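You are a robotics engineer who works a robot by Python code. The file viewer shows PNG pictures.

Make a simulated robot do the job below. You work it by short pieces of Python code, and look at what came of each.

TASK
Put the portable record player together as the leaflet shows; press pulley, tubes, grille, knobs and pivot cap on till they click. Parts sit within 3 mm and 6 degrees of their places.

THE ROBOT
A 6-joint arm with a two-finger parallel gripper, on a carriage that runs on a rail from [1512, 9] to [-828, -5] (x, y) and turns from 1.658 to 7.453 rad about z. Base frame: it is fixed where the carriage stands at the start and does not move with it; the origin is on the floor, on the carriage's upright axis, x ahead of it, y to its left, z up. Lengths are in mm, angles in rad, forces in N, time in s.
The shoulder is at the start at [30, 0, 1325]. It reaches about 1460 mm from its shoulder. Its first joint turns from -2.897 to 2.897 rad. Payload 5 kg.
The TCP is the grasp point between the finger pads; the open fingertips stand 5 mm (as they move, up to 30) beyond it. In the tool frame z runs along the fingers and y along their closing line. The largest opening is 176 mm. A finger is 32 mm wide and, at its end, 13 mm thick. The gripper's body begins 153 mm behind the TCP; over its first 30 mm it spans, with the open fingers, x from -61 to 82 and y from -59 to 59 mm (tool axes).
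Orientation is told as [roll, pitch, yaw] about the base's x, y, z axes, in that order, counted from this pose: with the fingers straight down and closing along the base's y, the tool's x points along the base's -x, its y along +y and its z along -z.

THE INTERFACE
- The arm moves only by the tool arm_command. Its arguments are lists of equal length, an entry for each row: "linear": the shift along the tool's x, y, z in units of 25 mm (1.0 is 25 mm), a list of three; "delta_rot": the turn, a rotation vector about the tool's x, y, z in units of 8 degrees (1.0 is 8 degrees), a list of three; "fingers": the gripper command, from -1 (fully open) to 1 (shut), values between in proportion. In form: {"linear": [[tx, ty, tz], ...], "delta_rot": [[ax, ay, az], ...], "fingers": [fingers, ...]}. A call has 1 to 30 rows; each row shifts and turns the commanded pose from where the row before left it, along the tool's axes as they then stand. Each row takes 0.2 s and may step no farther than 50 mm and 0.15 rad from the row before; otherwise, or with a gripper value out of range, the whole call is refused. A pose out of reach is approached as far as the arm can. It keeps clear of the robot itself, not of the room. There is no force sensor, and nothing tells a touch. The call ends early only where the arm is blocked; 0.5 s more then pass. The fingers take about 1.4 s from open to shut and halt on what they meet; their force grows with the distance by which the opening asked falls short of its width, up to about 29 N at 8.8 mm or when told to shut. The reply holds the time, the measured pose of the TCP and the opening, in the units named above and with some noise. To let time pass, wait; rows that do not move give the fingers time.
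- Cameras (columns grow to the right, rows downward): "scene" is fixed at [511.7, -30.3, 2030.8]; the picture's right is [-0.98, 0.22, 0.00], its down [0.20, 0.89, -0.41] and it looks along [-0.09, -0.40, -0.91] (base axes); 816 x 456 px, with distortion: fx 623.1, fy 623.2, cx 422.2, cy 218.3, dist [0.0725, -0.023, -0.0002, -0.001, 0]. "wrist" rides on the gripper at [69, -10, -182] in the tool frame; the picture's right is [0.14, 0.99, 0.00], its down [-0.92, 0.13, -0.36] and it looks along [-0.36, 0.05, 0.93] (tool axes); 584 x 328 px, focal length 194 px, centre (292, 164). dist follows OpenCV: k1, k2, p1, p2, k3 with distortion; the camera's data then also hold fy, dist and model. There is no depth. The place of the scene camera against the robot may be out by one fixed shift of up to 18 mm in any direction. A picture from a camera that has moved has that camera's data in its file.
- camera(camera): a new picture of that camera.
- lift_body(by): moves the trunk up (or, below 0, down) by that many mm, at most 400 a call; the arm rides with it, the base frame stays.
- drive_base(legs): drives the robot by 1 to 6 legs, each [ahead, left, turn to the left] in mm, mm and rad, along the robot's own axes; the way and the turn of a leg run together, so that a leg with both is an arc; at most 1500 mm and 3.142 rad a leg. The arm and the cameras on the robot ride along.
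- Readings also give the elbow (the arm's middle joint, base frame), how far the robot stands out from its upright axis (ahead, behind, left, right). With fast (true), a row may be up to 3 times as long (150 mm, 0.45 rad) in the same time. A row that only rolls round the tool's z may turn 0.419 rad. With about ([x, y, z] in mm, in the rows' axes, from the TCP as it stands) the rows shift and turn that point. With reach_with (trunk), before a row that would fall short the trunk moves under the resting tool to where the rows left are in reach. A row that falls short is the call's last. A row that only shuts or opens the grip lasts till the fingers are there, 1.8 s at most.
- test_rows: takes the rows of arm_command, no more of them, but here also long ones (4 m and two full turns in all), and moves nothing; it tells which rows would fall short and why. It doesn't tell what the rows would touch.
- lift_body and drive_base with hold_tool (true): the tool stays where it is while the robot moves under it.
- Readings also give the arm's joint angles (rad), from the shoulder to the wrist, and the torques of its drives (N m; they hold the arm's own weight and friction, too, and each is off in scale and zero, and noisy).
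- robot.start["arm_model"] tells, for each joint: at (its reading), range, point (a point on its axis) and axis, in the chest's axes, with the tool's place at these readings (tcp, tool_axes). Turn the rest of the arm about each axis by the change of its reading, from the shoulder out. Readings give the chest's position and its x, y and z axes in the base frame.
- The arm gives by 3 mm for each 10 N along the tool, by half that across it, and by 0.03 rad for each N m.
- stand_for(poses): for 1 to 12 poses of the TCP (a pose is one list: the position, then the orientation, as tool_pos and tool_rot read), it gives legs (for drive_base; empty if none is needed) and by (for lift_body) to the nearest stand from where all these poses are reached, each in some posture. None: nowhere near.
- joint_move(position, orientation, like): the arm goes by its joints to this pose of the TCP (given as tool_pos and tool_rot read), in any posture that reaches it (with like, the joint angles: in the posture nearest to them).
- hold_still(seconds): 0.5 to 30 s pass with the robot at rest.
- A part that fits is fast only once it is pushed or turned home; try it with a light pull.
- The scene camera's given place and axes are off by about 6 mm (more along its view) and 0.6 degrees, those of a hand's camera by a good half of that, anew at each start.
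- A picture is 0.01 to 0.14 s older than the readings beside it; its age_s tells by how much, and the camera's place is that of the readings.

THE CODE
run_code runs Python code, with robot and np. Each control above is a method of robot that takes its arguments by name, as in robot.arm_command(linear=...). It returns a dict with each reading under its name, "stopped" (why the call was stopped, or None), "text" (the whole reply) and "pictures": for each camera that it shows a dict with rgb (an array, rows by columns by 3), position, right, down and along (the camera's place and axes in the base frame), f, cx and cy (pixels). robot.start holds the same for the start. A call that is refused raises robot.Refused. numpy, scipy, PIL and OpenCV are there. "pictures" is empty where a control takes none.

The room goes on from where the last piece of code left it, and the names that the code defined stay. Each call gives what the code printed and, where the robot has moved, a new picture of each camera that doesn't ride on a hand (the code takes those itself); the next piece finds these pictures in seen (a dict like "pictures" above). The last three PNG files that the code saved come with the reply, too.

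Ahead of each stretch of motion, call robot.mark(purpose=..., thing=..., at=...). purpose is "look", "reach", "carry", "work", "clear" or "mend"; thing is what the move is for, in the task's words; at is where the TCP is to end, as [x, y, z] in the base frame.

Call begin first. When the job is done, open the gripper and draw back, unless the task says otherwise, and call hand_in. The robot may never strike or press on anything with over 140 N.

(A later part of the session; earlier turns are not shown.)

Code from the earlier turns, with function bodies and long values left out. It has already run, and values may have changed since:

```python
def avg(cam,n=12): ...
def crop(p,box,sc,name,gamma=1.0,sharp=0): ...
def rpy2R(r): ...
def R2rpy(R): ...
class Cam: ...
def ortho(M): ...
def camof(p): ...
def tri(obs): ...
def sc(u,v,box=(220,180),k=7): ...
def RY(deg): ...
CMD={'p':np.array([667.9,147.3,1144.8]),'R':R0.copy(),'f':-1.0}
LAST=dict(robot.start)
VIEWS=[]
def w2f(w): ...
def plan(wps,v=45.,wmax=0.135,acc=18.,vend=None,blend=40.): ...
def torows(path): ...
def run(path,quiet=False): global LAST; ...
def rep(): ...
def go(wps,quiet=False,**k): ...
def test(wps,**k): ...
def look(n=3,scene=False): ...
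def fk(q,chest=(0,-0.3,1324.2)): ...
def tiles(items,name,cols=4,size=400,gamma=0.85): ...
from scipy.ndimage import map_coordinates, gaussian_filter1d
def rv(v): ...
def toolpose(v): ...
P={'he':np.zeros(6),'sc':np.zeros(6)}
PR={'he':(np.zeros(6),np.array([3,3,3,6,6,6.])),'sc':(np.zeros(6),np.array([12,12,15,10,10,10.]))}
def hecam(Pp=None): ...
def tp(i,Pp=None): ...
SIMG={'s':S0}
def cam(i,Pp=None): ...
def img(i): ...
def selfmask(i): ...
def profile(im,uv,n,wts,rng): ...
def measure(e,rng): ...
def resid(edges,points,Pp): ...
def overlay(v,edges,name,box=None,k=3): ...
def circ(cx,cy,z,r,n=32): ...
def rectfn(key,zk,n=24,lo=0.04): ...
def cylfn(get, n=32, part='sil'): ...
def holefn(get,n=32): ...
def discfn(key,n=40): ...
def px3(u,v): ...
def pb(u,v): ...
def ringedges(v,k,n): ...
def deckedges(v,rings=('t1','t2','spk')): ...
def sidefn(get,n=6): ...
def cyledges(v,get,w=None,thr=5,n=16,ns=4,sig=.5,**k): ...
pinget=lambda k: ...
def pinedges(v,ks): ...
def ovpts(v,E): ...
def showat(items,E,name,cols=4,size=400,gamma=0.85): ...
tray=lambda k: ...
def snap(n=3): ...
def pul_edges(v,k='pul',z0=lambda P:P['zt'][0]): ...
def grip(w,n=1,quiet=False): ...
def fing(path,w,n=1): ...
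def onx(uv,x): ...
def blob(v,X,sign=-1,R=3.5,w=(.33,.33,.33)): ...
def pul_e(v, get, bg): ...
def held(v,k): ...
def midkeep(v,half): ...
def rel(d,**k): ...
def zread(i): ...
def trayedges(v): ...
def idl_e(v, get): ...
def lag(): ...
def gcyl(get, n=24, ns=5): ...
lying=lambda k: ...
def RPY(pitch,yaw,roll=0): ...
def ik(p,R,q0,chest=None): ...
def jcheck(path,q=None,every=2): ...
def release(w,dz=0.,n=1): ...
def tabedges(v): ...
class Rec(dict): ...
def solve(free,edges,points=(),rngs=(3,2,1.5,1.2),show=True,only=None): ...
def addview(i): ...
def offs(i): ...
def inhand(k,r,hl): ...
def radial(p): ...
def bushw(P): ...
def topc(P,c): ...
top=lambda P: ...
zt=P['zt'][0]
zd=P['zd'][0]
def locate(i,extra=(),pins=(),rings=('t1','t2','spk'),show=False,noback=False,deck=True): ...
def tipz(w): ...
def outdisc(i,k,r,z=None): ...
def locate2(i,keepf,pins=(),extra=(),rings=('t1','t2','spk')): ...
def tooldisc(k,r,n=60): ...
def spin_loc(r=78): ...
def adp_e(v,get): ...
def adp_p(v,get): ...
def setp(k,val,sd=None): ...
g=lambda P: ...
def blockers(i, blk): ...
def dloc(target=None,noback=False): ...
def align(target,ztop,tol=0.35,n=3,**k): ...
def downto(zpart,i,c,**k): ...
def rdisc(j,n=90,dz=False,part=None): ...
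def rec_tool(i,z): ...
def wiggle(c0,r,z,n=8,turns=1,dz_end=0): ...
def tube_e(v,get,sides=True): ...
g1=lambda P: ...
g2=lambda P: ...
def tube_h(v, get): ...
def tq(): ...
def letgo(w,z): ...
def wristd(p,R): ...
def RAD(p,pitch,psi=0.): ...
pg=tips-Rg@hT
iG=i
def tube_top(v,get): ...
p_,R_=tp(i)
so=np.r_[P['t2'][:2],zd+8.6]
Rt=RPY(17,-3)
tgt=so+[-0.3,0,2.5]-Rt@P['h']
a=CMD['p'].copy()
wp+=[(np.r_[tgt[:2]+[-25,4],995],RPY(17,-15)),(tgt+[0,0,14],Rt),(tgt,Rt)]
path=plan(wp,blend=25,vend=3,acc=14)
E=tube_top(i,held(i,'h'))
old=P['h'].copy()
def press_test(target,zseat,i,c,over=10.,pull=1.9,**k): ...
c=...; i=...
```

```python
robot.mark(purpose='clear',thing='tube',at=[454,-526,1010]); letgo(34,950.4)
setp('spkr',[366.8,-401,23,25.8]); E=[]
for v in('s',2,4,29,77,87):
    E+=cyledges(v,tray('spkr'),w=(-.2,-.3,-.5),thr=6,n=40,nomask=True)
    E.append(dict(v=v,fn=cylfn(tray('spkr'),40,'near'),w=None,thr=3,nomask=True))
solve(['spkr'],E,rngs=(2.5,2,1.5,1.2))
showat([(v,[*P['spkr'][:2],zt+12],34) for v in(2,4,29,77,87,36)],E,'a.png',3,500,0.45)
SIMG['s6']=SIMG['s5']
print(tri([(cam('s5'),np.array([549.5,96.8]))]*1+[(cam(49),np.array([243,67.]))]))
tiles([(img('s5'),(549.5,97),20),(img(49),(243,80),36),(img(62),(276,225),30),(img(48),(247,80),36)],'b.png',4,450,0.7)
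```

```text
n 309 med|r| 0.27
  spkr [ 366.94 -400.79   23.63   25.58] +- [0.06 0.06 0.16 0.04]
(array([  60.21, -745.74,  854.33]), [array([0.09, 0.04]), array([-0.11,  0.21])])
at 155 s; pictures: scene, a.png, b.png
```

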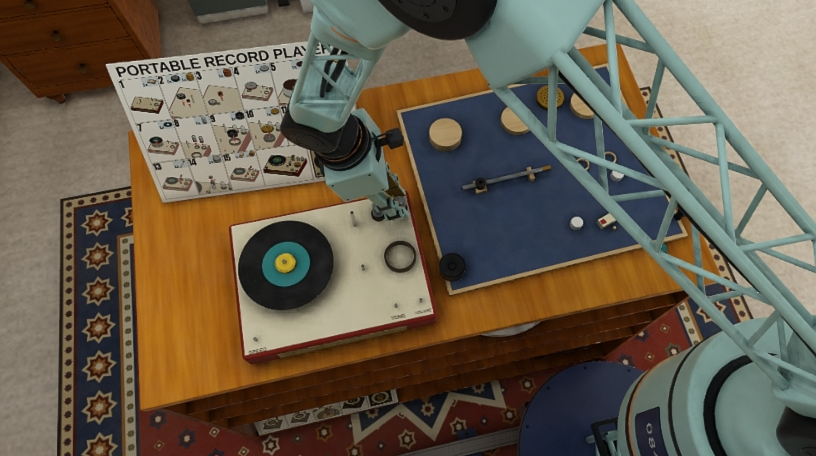

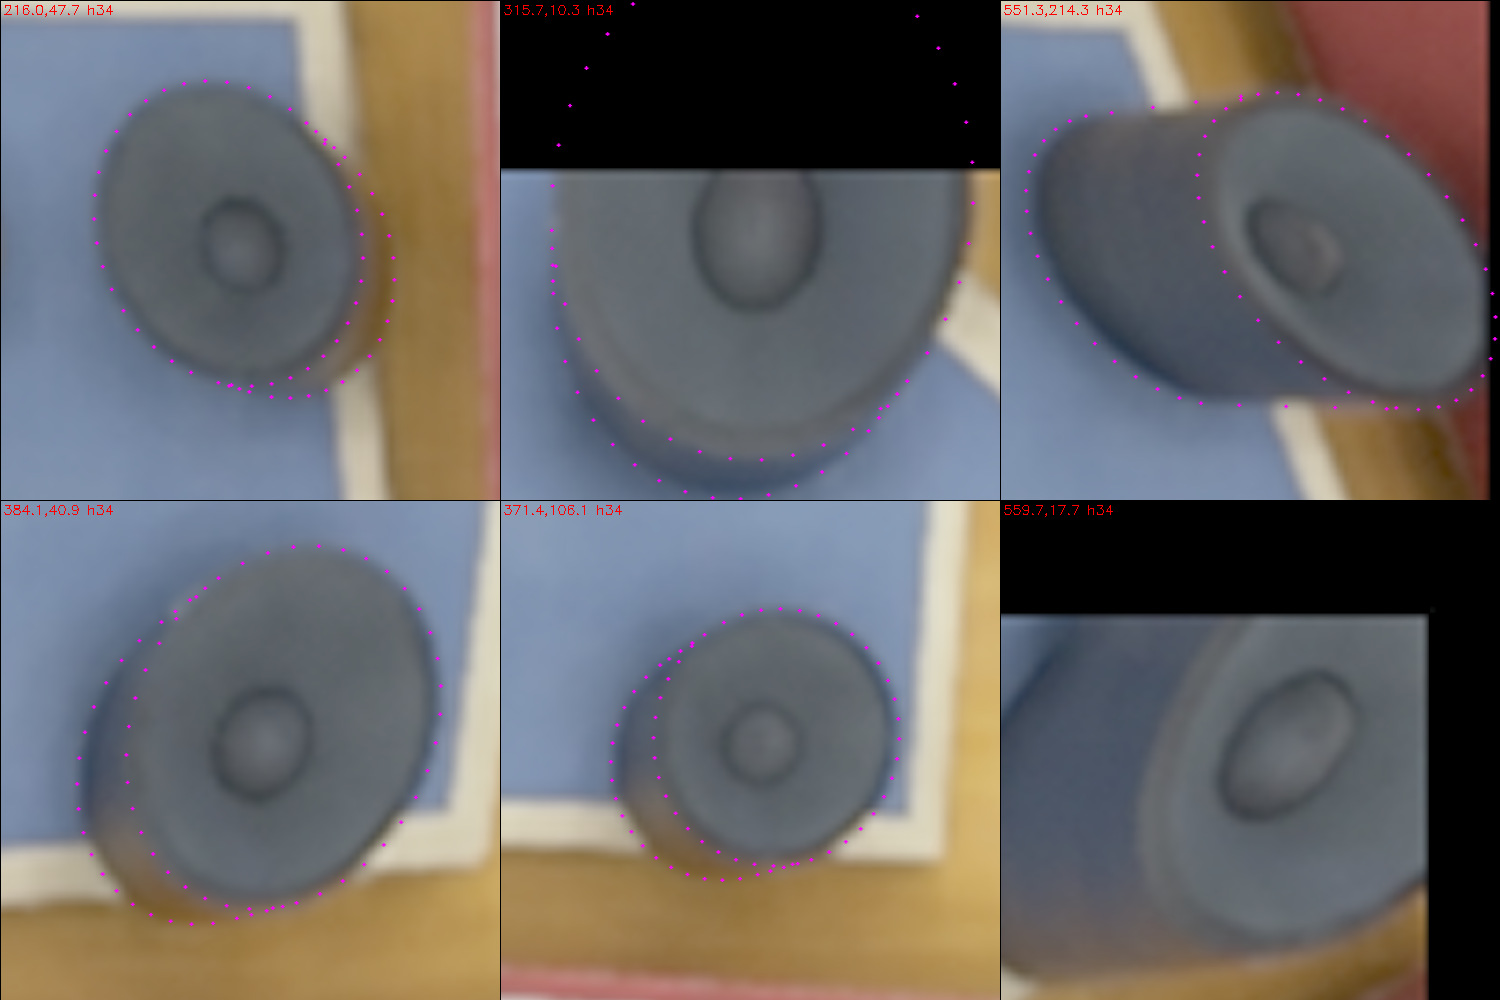

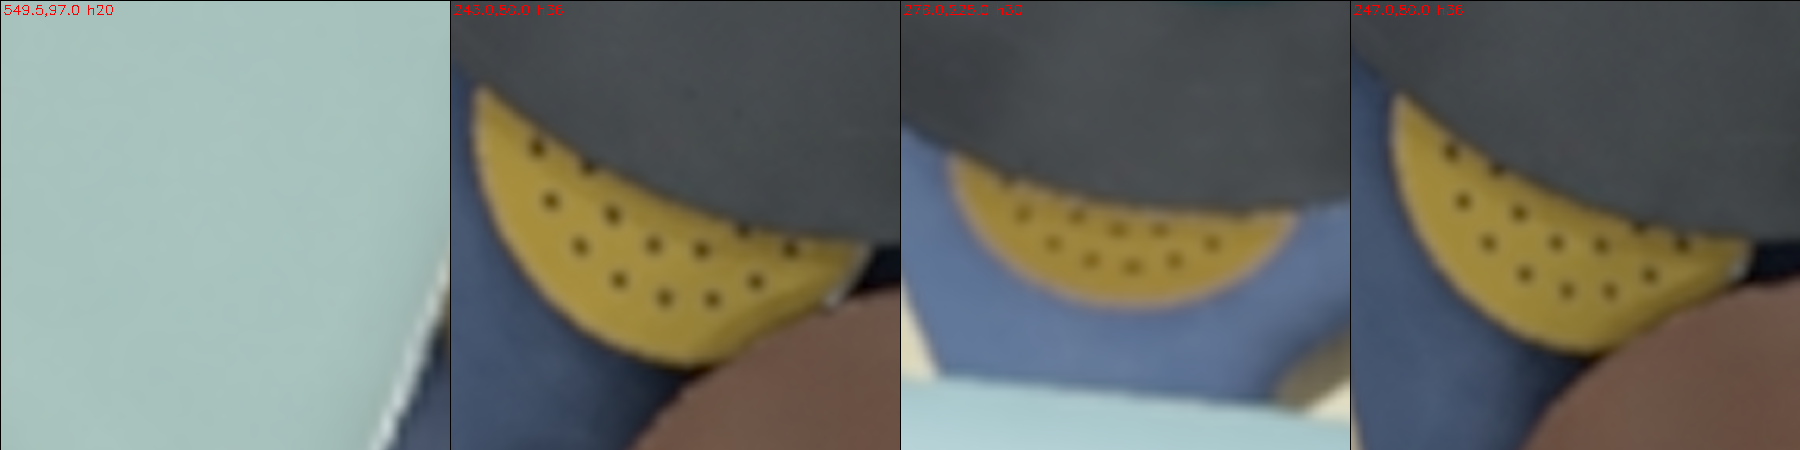

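```python
a=CMD['p'].copy(); c=P['spkr'][:2]
robot.mark(purpose='reach',thing='speaker',at=[*c,893.6])
wp=[(a+[0,0,58],None,36),([410,-480,1005],RY(-8),55),(np.r_[c+[3,-12],965],RY(-10),66),(np.r_[c,912],)]
path=plan(wp,blend=18,vend=6); jcheck(path,every=2); t=robot.test_rows(**torows(path))['text']; print(t)
if 'every row' in t:
    run(path); i=snap(); E=locate(i,extra=trayedges(i)+tabedges(i)); iH=i
    def spk_e(v,get): return cyledges(v,lambda P:(*get(P)[:2],get(P)[2],get(P)[2]+P['spkr'][2],P['spkr'][3]),w=(-.2,-.3,-.5),thr=6,n=48,nomask=True)[:1]
    setp('w',c); g=lambda P:np.r_[P['w'],zt]; Es=spk_e(i,g); solve(['w'],Es,rngs=(2,1.2))
    showat([(i,g(P)+[0,0,12],36)],Es,'b.png',1,600,0.6)
```

```text
0 [ 454. -525.  963.] [ 0.79  0.88  1.88 -0.34  0.63 -0.44] step 0.02  
2 [ 444. -515. 1008.] [ 0.81  0.79  1.96 -0.29  0.58 -0.49] step 0.08  
4 [ 410. -479. 1003.] [ 0.9   0.72  2.19 -0.01  0.23 -0.75] step 0.20  
6 [ 375. -420.  969.] [ 0.88  0.75  2.34  0.    0.05 -0.71] step 0.09  
8 [ 367. -402.  917.] [ 0.87  0.84  2.37 -0.   -0.07 -0.7 ] step 0.04  
9 [ 367. -401.  912.] [ 0.87  0.85  2.37 -0.   -0.08 -0.7 ] step 0.01  
every row is in reach
t 157.6 pos [367.2, -400.3, 913.5] err [0.3 0.5 1.5] rerr mrad [4. 3. 1.] w 65.6 tq [4.07, -57.09, 5.5, -4.65, 0.45, 0.25, 0.81]
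view 91 cam in tool [  67.58  -11.31 -181.37]
tool [ 367.32 -401.03  913.36] -cmd [ 0.38 -0.24  1.36] tilt mrad [2.2 3.  1.6] n 103
n 29 med|r| 0.17
  w [ 366.5 -400.8] +- [0.2  0.15]
at 158 s; pictures: scene, b.png
```

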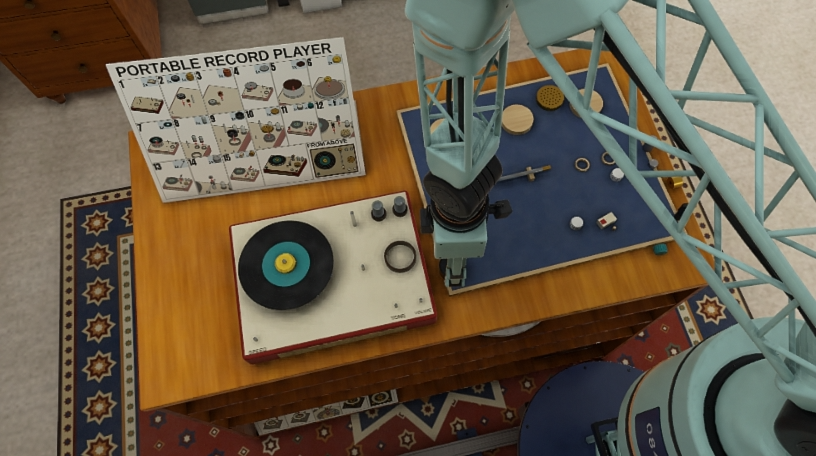

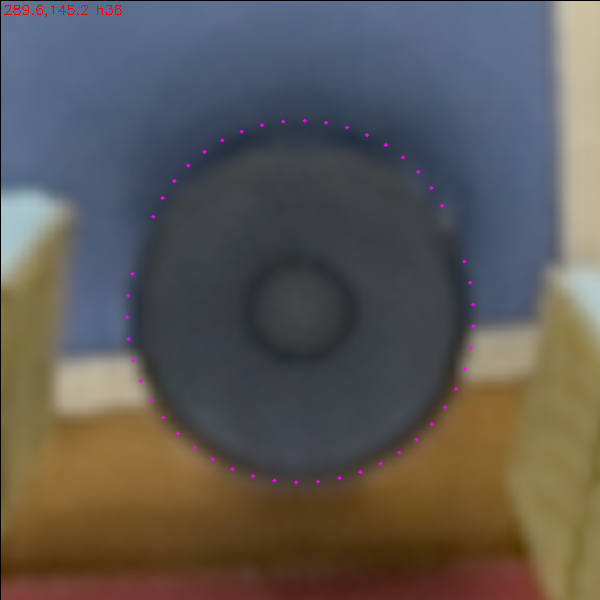

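```python
run(fing(plan([([366.3,-400.6,893.0],)],v=10,acc=8,vend=4),30))
i=snap(); E=locate(i,extra=trayedges(i)+tabedges(i)); iG=i
setp('w',[366.7,-400.8],[1,1]); Es=spk_e(i,g); Es[0]['keep']=midkeep(i,18); solve(['w'],Es,rngs=(2,1.2))
p_,R_=tp(i); setp('h',R_.T@(g(P)-p_)); print(P['h']); P['h'][1]=-0.1
assert LAST['width']>48
so=np.r_[P['spk'][:2],zd+13.9]; Rt=RY(-10); tgt=so+[-0.4,0,2.5]-Rt@P['h']; a=CMD['p'].copy()
robot.mark(purpose='carry',thing='speaker',at=(tgt-[0,0,16]).tolist())
go([(np.r_[a[:2],985],),(np.r_[tgt[:2],985],),(tgt,)],v=36,acc=14,vend=3,blend=22)
BLK=[(674.7,-449.2,932,89),(*P['t1'][:2],955,14),(*P['t2'][:2],955,14),(*P['spk'][:2],945,27)]; DR=[]
i,c=dloc(so)
overlay(i,VIEWS[i]['E'],'a.png'); tiles([(img(iG),(289,150),36),(img(i),(289,150),36,cam(i).proj(circ(*so,30,36)[0]))],'b.png',2,600,0.6)
```

```text
t 159.2 pos [366.8, -400.9, 894.2] err [ 0.5 -0.3  1.2] rerr mrad [4. 3. 1.] w 51.7 tq [3.26, -55.84, 7.34, -3.02, 0.54, 0.12, 0.5]
view 92 cam in tool [  67.98  -11.38 -181.56]
tool [ 367.42 -401.53  892.96] -cmd [ 1.12 -0.93 -0.04] tilt mrad [3.8 2.4 1.5] n 81
n 15 med|r| 0.16
  w [ 366.68 -401.5 ] +- [0.18 0.36]
[ 0.6  -0.25 44.  ]
t 161.3 pos [465.2, -427.7, 960.3] err [ 0.9 -0.5 -0.3] rerr mrad [4. 3. 1.] w 51.7 tq [3.99, -60.14, 6.85, -10.32, 0.32, -0.02, 0.7]
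view 93 cam in tool [  68.35  -10.42 -183.26]
  tool [ 465.53 -427.89  960.31] lag [ 1.22 -0.65 -0.31] tilt [ 3.5  2.9 -0.2] n 83 part [ 464.8  -427.74  916.31] ('off', array([ 0.7, -0.5]))
at 161 s; pictures: scene, a.png, b.png
```

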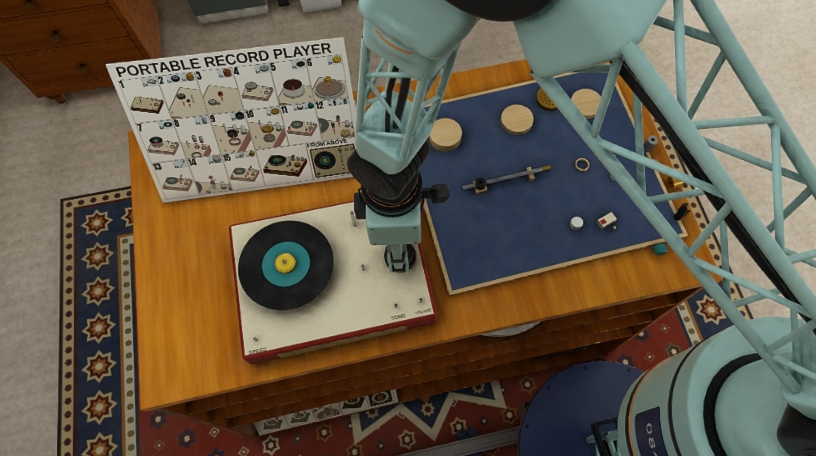

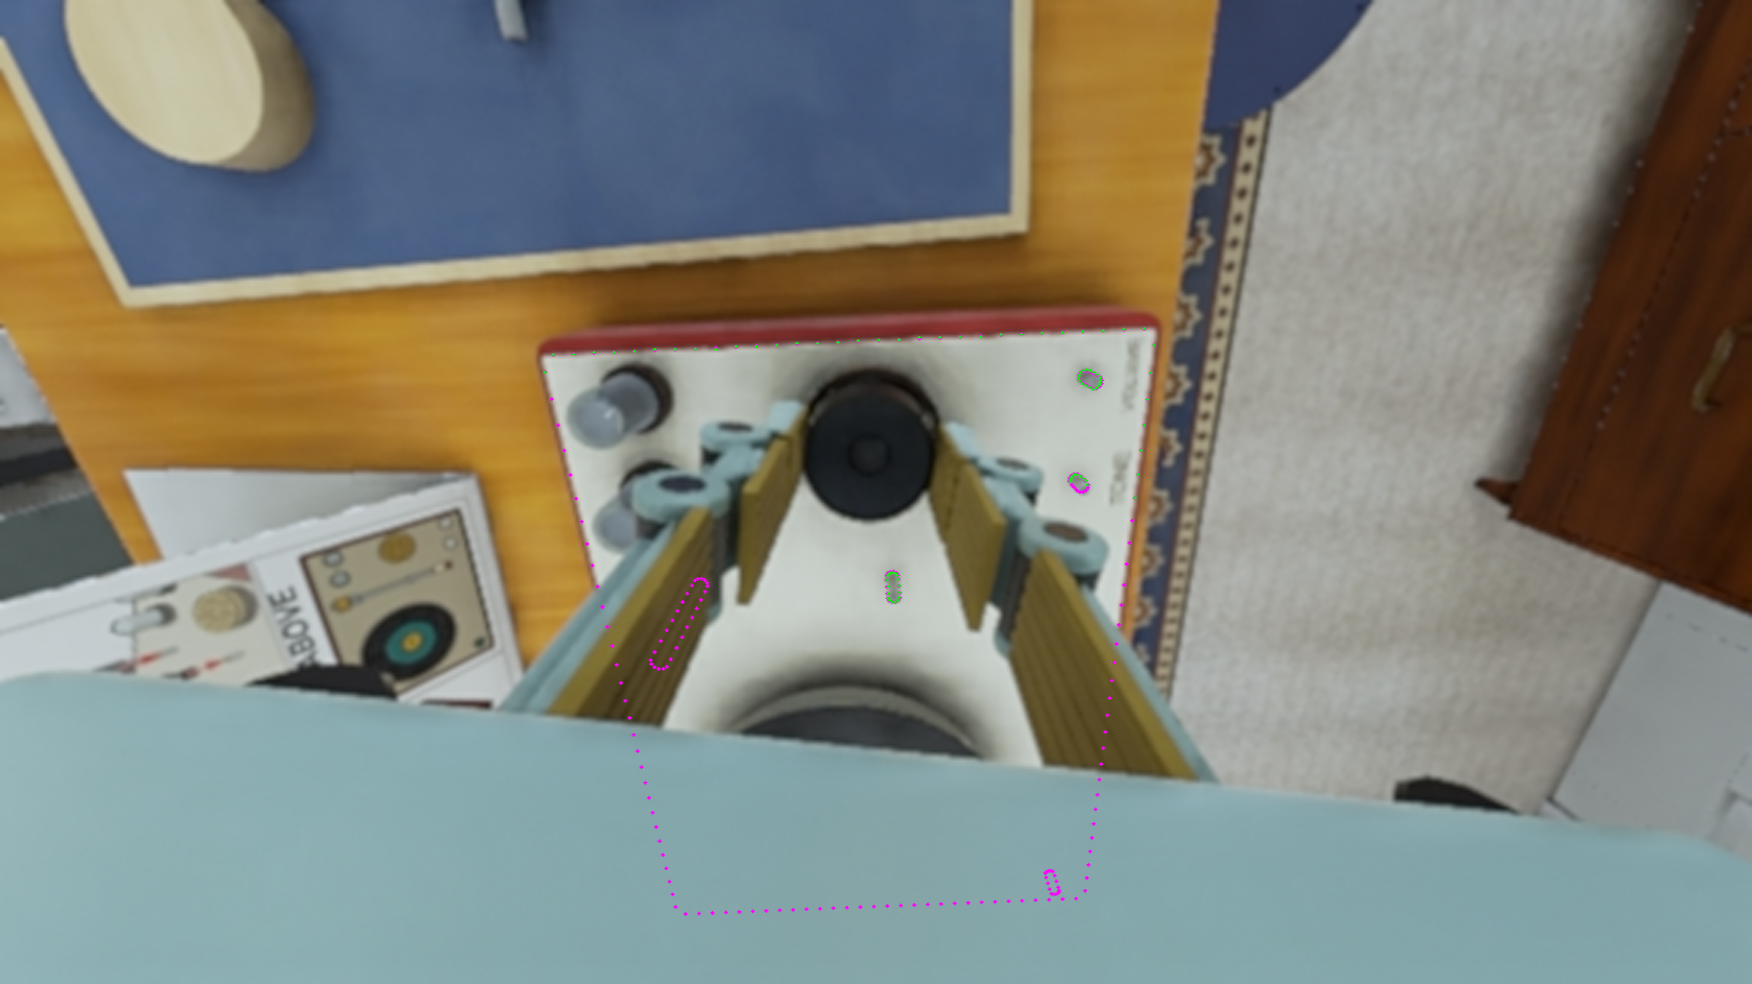

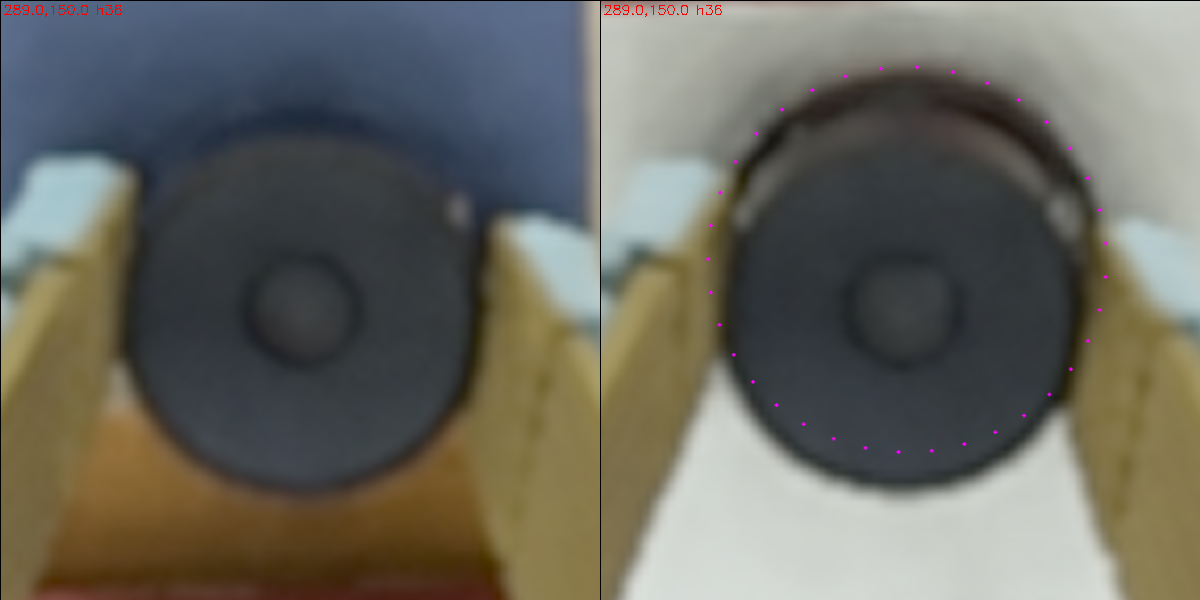

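```python
def enter(target,i,c,depth=4.,gain=0.9,**k):
    """from a hover just above the mouth: correct, go 'depth' in; if it sits on the mouth, circle under light load"""
    d=(target[:2]-c[:2])*gain; gap=c[2]-target[2]; a=CMD['p'].copy()
    go([(a+[*d,-max(0.3,gap-1.2)],),(a+[*d,-(gap+depth)],)],v=2.5,acc=3,vend=2.5,blend=0.5,quiet=True); i,c=dloc(target,**k); tq()
    return i,c,(c[2]<target[2]-depth+2.2)
def search(target,i,c,r=0.8,shift=None,**k):
    z0=tp(i)[0][2]; c0=CMD['p'][:2]+((target[:2]-c[:2])*0.8 if shift is None else np.array(shift))
    wiggle(c0,r,z0-1.7,n=6,dz_end=-2.0); i,c=dloc(target,**k); tq(); return i,c,tp(i)[0][2]<z0-1.8
i,c,ok=enter(so,i,c)
if not ok: robot.mark(purpose='mend',thing='speaker',at=(tgt-[0,0,16]).tolist()); i,c,ok=search(so,i,c)
if ok: downto(zd-0.8,i,c,v=5); i,c=dloc(so); tq()
tiles([(img(i),(289,150),36)],'b.png',1,600,0.6)
```

```text
view 94 cam in tool [  67.37  -10.52 -183.  ]
  tool [ 465.07 -427.65  954.27] lag [ 1.39 -0.86 -0.16] tilt [6.2 5.7 0.6] n 79 part [ 464.21 -427.38  910.27] ('off', array([ 0.11, -0.14]))
   tq [2.07, -61.12, 6.03, -10.53, 0.35, -0.07, 0.77]
view 95 cam in tool [  68.45   -9.45 -182.13]
  tool [ 464.92 -427.55  945.88] lag [ 1.24 -0.76  3.06] tilt [5.6 4.5 0.1] n 74 part [ 464.11 -427.3   901.88] ('off', array([ 0.01, -0.06]))
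   tq [3.57, -52.83, 6.51, -7.9, 0.36, 0.01, 0.65]
at 163 s; pictures: scene, b.png
```

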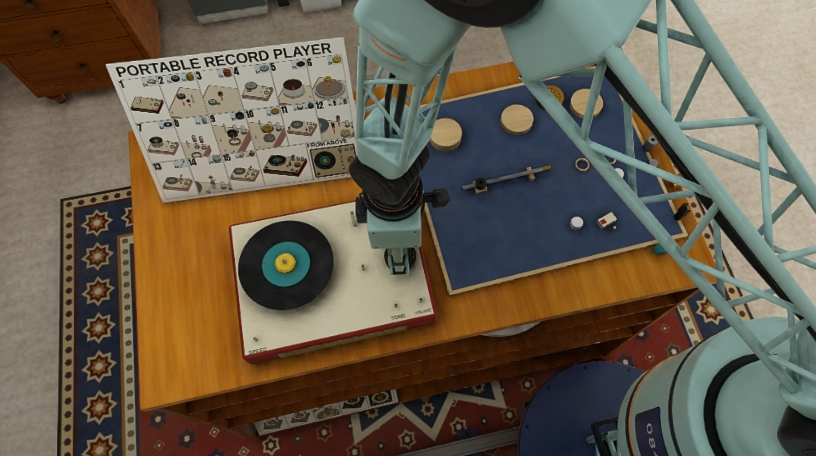

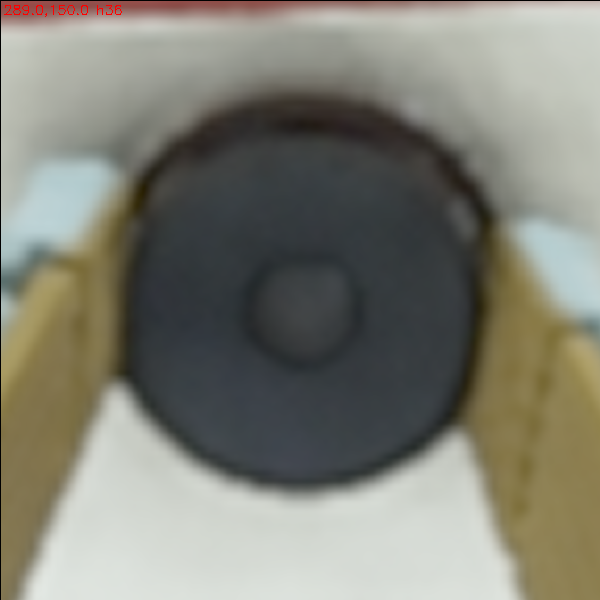

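```python
robot.mark(purpose='clear',thing='speaker',at=[464,-427,1005]); letgo(64,945.6)
SIMG['s6']=avg('scene',4)
setp('gr',[60.2,-745.7,7,29]); E=[]
for v in('s6',48,49,62):
    E+=cyledges(v,tray('gr'),w=(.6,.2,-.8),thr=8,n=40,keep=(lambda uv,X,v=v:(np.linalg.norm(X[:,:2]-P['rec'][:2]*0-[-12,-711],axis=1)>95)|(v=='s6')))
solve(['gr'],E,rngs=(3,2,1.5,1.2))
c=P['gr'][:2]; a=CMD['p'].copy(); robot.mark(purpose='reach',thing='grille',at=[*c,880])
go([(np.r_[a[:2],1010],None,66),([380,-500,1010],RY(-12),72),(np.r_[c+[18,15],935],RY(-20),76),(np.r_[c,895],)],blend=25,vend=6)
i=snap(); E=locate(i,extra=trayedges(i)+tabedges(i),deck=False); iH=i
Eg=sum([cyledges(v,tray('gr'),w=(.6,.2,-.8),thr=8,n=40) for v in('s6',i)],[])+[e for e in E if False]
Eg+=sum([cyledges(v,tray('gr'),w=(.6,.2,-.8),thr=8,n=40,keep=lambda uv,X:np.linalg.norm(X[:,:2]-[-12,-711],axis=1)>95) for v in(48,49,62)],[])
solve(['gr'],Eg,rngs=(2,1.2))
overlay(i,E+Eg,'a.png'); tiles([(img(i),cam(i).proj([*c,zt+4]),34)],'b.png',1,700,0.7)
```

```text
n 56 med|r| 0.13
  gr [  61.74 -743.61   12.38   30.12] +- [0.17 0.2  0.37 0.2 ]
t 167.9 pos [63.1, -744.9, 896.1] err [ 1.4 -1.3  1.1] rerr mrad [ 2. -1.  1.] w 75.5 tq [1.42, -69.83, 5.97, -14.16, 0.5, 0.23, 0.61]
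view 96 cam in tool [  70.42  -10.5  -182.62]
tool [  62.05 -745.68  896.3 ] -cmd [ 0.31 -2.07  1.3 ] tilt mrad [ 2.  -1.2 -0. ] n 48
n 101 med|r| 0.18
  gr [  61.86 -743.62   12.52   30.04] +- [0.12 0.1  0.32 0.1 ]
at 168 s; pictures: scene, a.png, b.png
```

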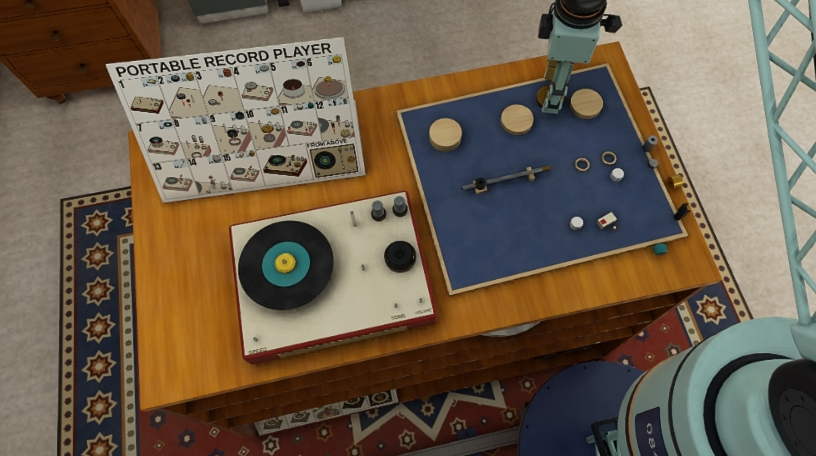

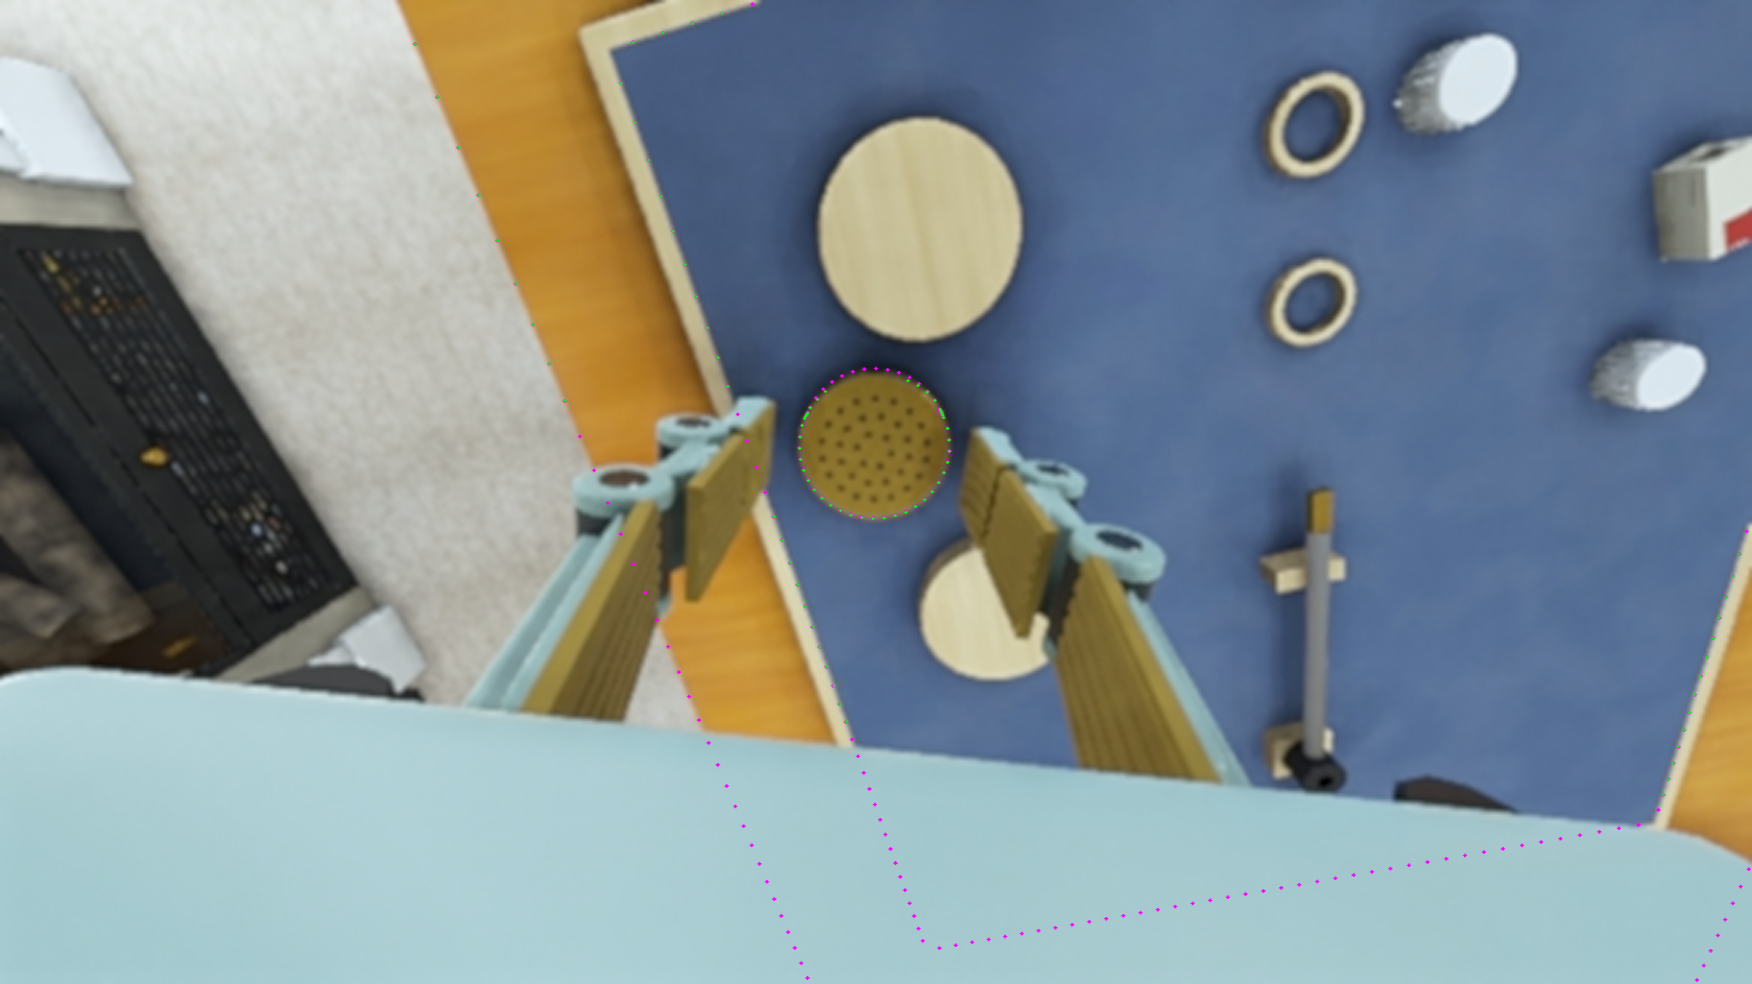

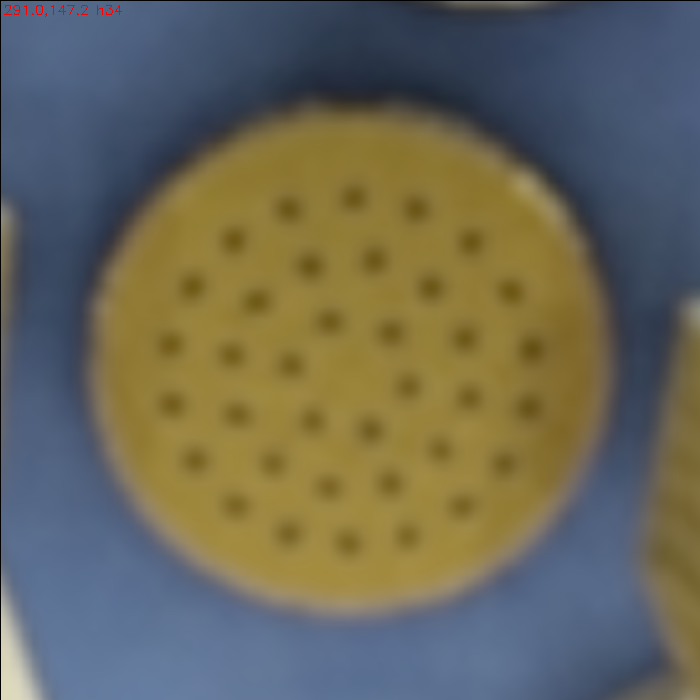

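```python
d=P['gr'][:2]-tp(i)[0][:2]
run(fing(plan([(np.r_[CMD['p'][:2]+d*0.9,880.8],)],v=10,acc=8,vend=4),30))
i=snap(); E=locate(i,extra=trayedges(i)+tabedges(i),deck=False); iG=i
def gr_e(v,get): return cyledges(v,lambda P:(*get(P)[:2],get(P)[2],get(P)[2]+P['gr'][2],P['gr'][3]),w=(.6,.2,-.8),thr=8,n=48,nomask=True,keep=midkeep(v,22))[:1]
setp('w',P['gr'][:2],[1,1]); Es=gr_e(i,g); solve(['w'],Es,rngs=(2,1.2))
p_,R_=tp(i); setp('h',R_.T@(g(P)-p_)); print(P['h']); P['h'][1]=-0.1
assert LAST['width']>55
so=np.r_[P['spk'][:2],zd+24.]; Rt=RY(-10); tgt=so+[-0.6,0.3,3]-Rt@P['h']; a=CMD['p'].copy()
robot.mark(purpose='carry',thing='grille',at=(tgt-[0,0,13]).tolist())
go([(np.r_[a[:2]+[6,5],945],),([330,-470,995],Rt),(np.r_[tgt[:2]+[-10,0],992],),(tgt+[0,0,10],),(tgt,)],v=45,acc=14,vend=3,blend=30)
BLK[-1]=(*P['spk'][:2],945,31)
i,c=dloc(so)
old=P['h'].copy(); PR['h']=(old,np.array([2,.3,.1])); E=gr_e(i,held(i,'h')); solve(['h'],E,rngs=(2,1.2)); P['h']=(P['h']+old)/2; c=held(i,'h')(P); print(c-so)
tiles([(img(iG),(289,150),40),(img(i),(289,150),40,cam(i).proj(circ(*so[:2],zd+13.9,30,36)[0]))],'b.png',2,600,0.6)
```

```text
t 169.5 pos [63.6, -743.6, 880.2] err [ 2.  -1.8 -0.6] rerr mrad [ 2. -1.  1.] w 59.7 tq [3.15, -70.05, 5.81, -14.51, 0.49, 0.13, 0.45]
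view 97 cam in tool [  69.04  -11.07 -182.02]
tool [  62.45 -744.12  880.54] -cmd [ 0.88 -2.36 -0.26] tilt mrad [ 1.9 -0.7  0.5] n 35
n 21 med|r| 0.49
  w [  62.23 -744.2 ] +- [0.22 0.29]
[ 0.18 -0.22 31.58]
t 173.4 pos [464.2, -426.6, 958.3] err [ 0.5  0.3 -0.5] rerr mrad [ 8. -1. -1.] w 59.7 tq [3.9, -58.05, 7.16, -10.32, 0.48, 0.13, 0.41]
view 98 cam in tool [  68.01   -8.5  -182.97]
  tool [ 464.69 -426.49  958.33] lag [ 0.99  0.38 -0.47] tilt [ 6.8 -0.3  0.3] n 76 part [ 464.5  -426.35  926.75] ('off', array([0.4 , 0.89]))
n 25 med|r| 1.65
  h [ 0.51 -0.18 31.62] +- [0.19 0.25 0.1 ]
[0.23 0.88 2.51]
at 173 s; pictures: scene, b.png
```

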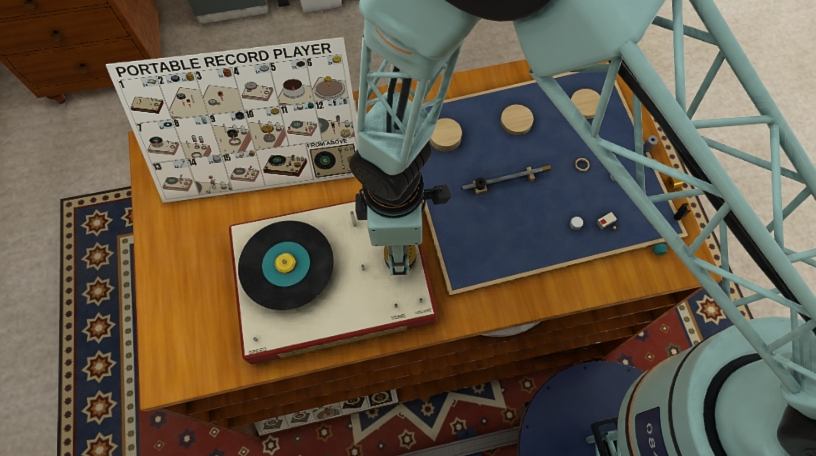

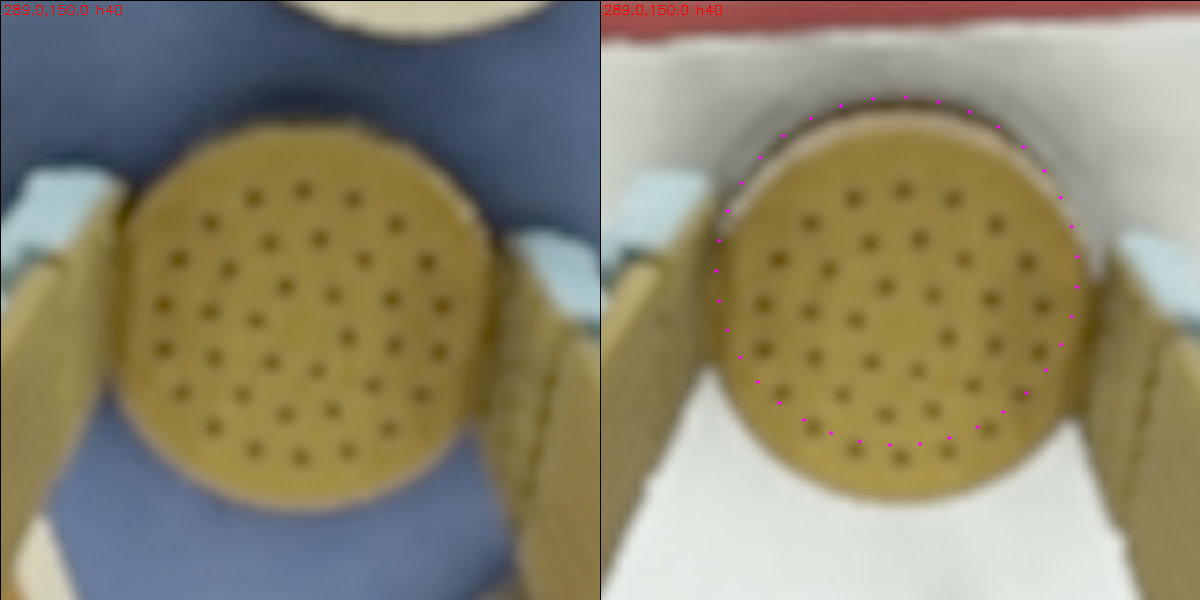

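```python
robot.mark(purpose='work',thing='grille',at=[float(so[0]),float(so[1]),946.0])
i,c,ok=enter(so,i,c); print(ok)
from PIL import Image
Image.fromarray(img(i)).resize((584*2,328*2),Image.LANCZOS).save('a.png')
```

```text
view 99 cam in tool [  68.08   -8.67 -182.68]
  tool [ 465.53 -428.28  950.68] lag [ 2.04 -0.62 -1.61] tilt [9.2 2.2 0.6] n 78 part [ 465.1  -428.07  919.08] ('off', array([ 1.  , -0.83]))
   tq [3.67, -61.03, 6.18, -9.31, 0.66, 0.17, 0.36]
True
Traceback (most recent call last):
  File "code98", line 4, in <module>
    Image.fromarray(img(i)).resize((584*2,328*2),Image.LANCZOS).save('a.png')
    ~~~~~~~~~~~~~~~^^^^^^^^
TypeError: Cannot handle this data type: (1, 1, 3), <f4
at 174 s; pictures: scene
```

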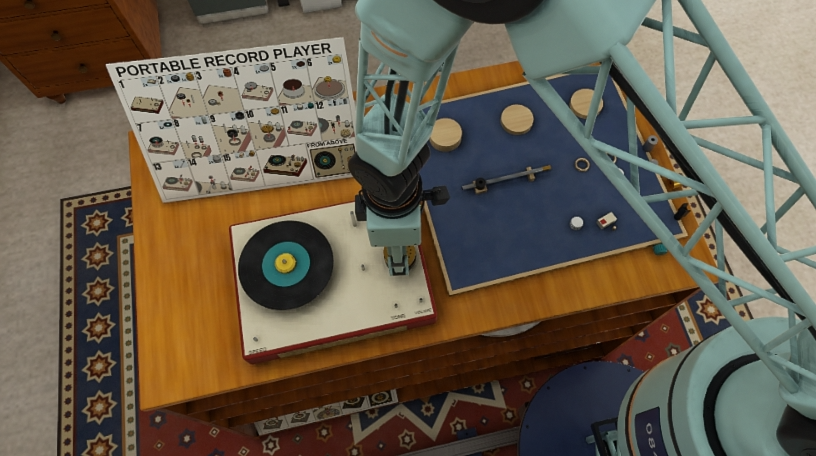

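```python
i,c,ok=press_test(so,zd+13.9,i,c); print(ok)
def save(i,name='a.png',k=2):
    a=np.clip(img(i),0,255).astype(np.uint8); Image.fromarray(a).resize((a.shape[1]*k,a.shape[0]*k),Image.LANCZOS).save(name)
save(i)
```

```text
view 100 cam in tool [  67.8   -10.37 -182.74]
  tool [ 464.61 -427.    944.2 ] lag [1.12 0.66 8.48] tilt [ 3.8 -1.3 -0.8] n 73 part [ 464.29 -426.96  912.6 ] ('off', array([0.18, 0.28]))
   tq [6.07, -41.95, 6.54, -9.06, 4.5, 0.38, -4.25]
view 101 cam in tool [  67.42  -10.22 -181.36]
  tool [ 463.53 -427.69  945.51] lag [ 0.04 -0.03 -0.59] tilt [ 8.8 -0.3 -2.1] n 72 part [ 463.18 -427.49  913.91] ('off', array([-0.93, -0.25]))
   tq [3.73, -60.99, 7.07, -8.46, 0.45, 0.24, 0.35]
CAME UP 1.3090970080791067
False
at 177 s; pictures: scene, a.png
```

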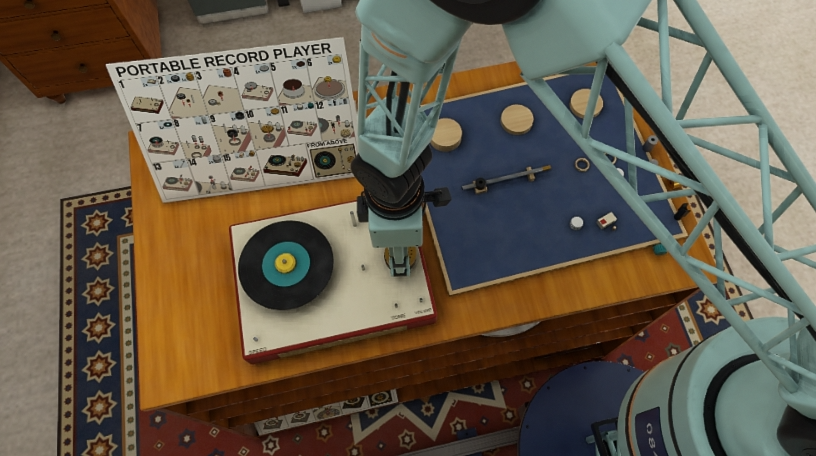

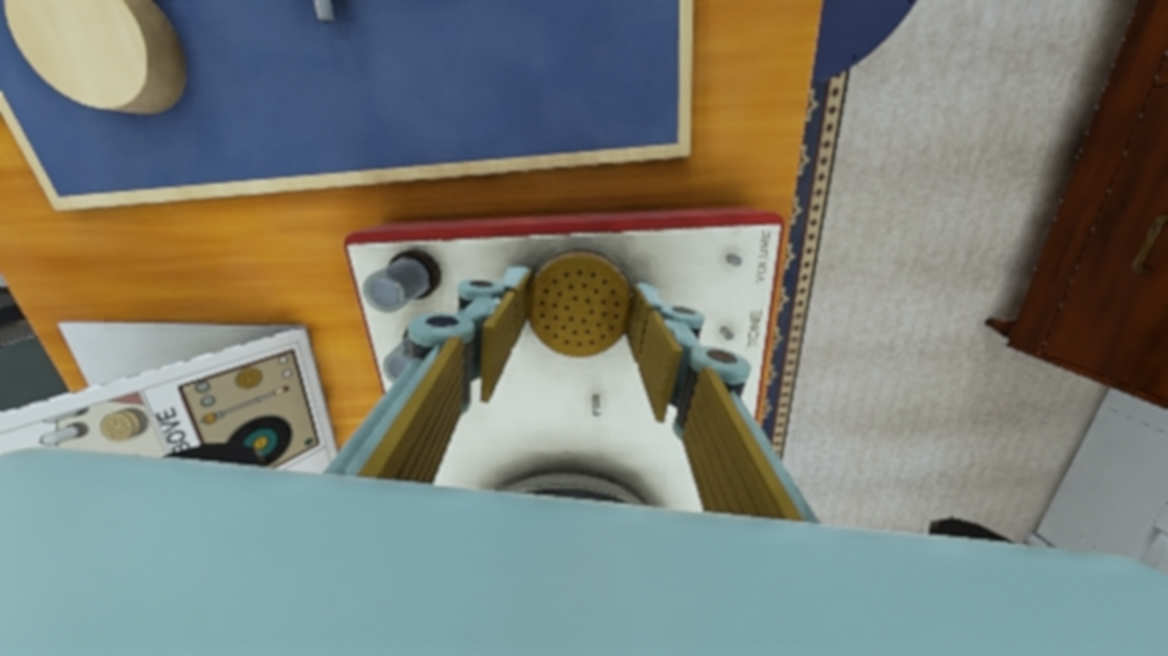

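```python
items=[]
for v in (98,99,100,101):
    p,R=tp(v); c0=p+R@np.array([0.34,-0.14,31.6-12.5])
    items.append((img(v),cam(v).proj(c0),42))
tiles(items,'a.png',cols=2,size=600)
# subpixel shift of the grille pattern relative to view 98
a=img(98).mean(2); uv=cam(98).proj(tp(98)[0]+tp(98)[1]@np.array([0.34,-0.14,19.1])); print(uv)
from scipy.optimize import least_squares
g_=np.arange(-17,17.1,0.5); dx,dy=np.meshgrid(g_,g_); m=np.hypot(dx,dy)<17; dx,dy=dx[m],dy[m]
ref=map_coordinates(a,[uv[1]+dy,uv[0]+dx],order=3)
for v in (99,100,101):
    b=img(v).mean(2)
    f=lambda x:(x[3]*map_coordinates(b,[uv[1]+dy*(1+x[2])+x[1],uv[0]+dx*(1+x[2])+x[0]],order=3)+x[4]-ref)
    r=least_squares(f,[0,0,0,1,0]); print(v,np.round(r.x,4),np.std(r.fun), VIEWS[v]['cmd']['p'])
```

```text
[289.34 153.62]
99 [ 0.01 -0.11  0.01  1.06  3.08] 1.1771633593083133 [ 463.49 -427.66  952.29]
100 [-0.    0.54  0.01  0.99  2.54] 1.4876137127667866 [ 463.49 -427.66  935.72]
101 [-0.    0.59  0.01  1.03  2.25] 1.430816150723758 [ 463.49 -427.66  946.1 ]
at 177 s; pictures: a.png
```

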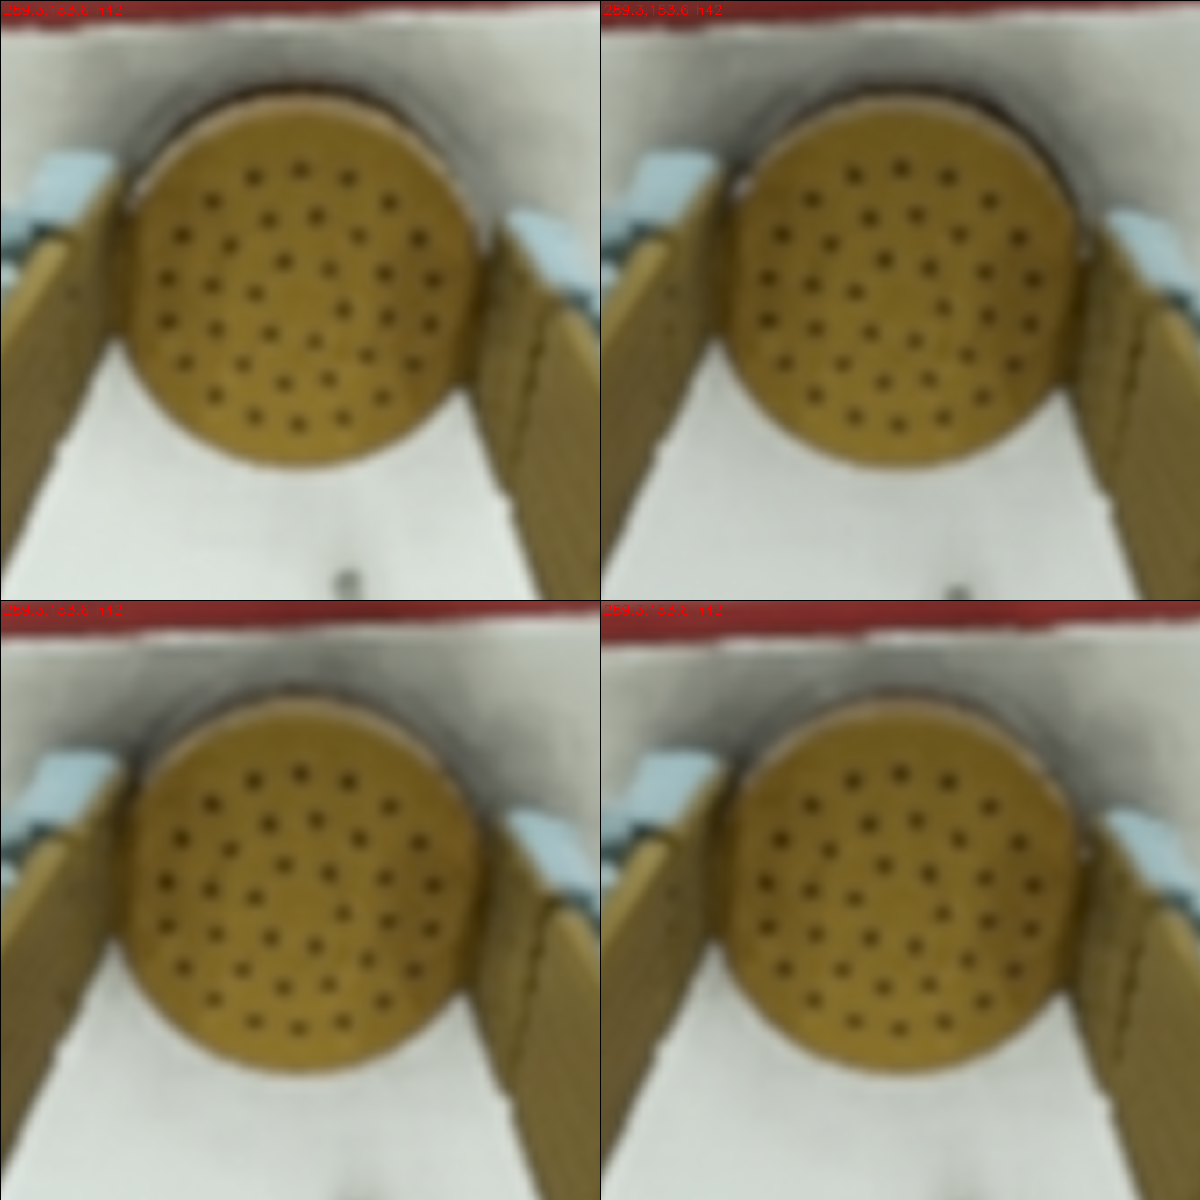

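```python
setp('h',[0.34,-0.14,30.1])
z0=tp(i)[0][2]
rel([0,0,1.8],v=2,acc=3,vend=1.5,quiet=True); i,c=dloc(so); tq(); print(tp(i)[0][2]-z0)
```

```text
view 102 cam in tool [  66.27   -8.12 -182.35]
  tool [ 464.44 -428.07  946.8 ] lag [ 0.95 -0.41 -1.1 ] tilt [ 9.3  1.2 -0.1] n 73 part [ 464.04 -427.87  916.7 ] ('off', array([-0.06, -0.63]))
   tq [4.33, -59.56, 5.4, -9.56, 0.54, -0.42, 0.4]
1.2899981992279663
at 178 s; pictures: scene
```

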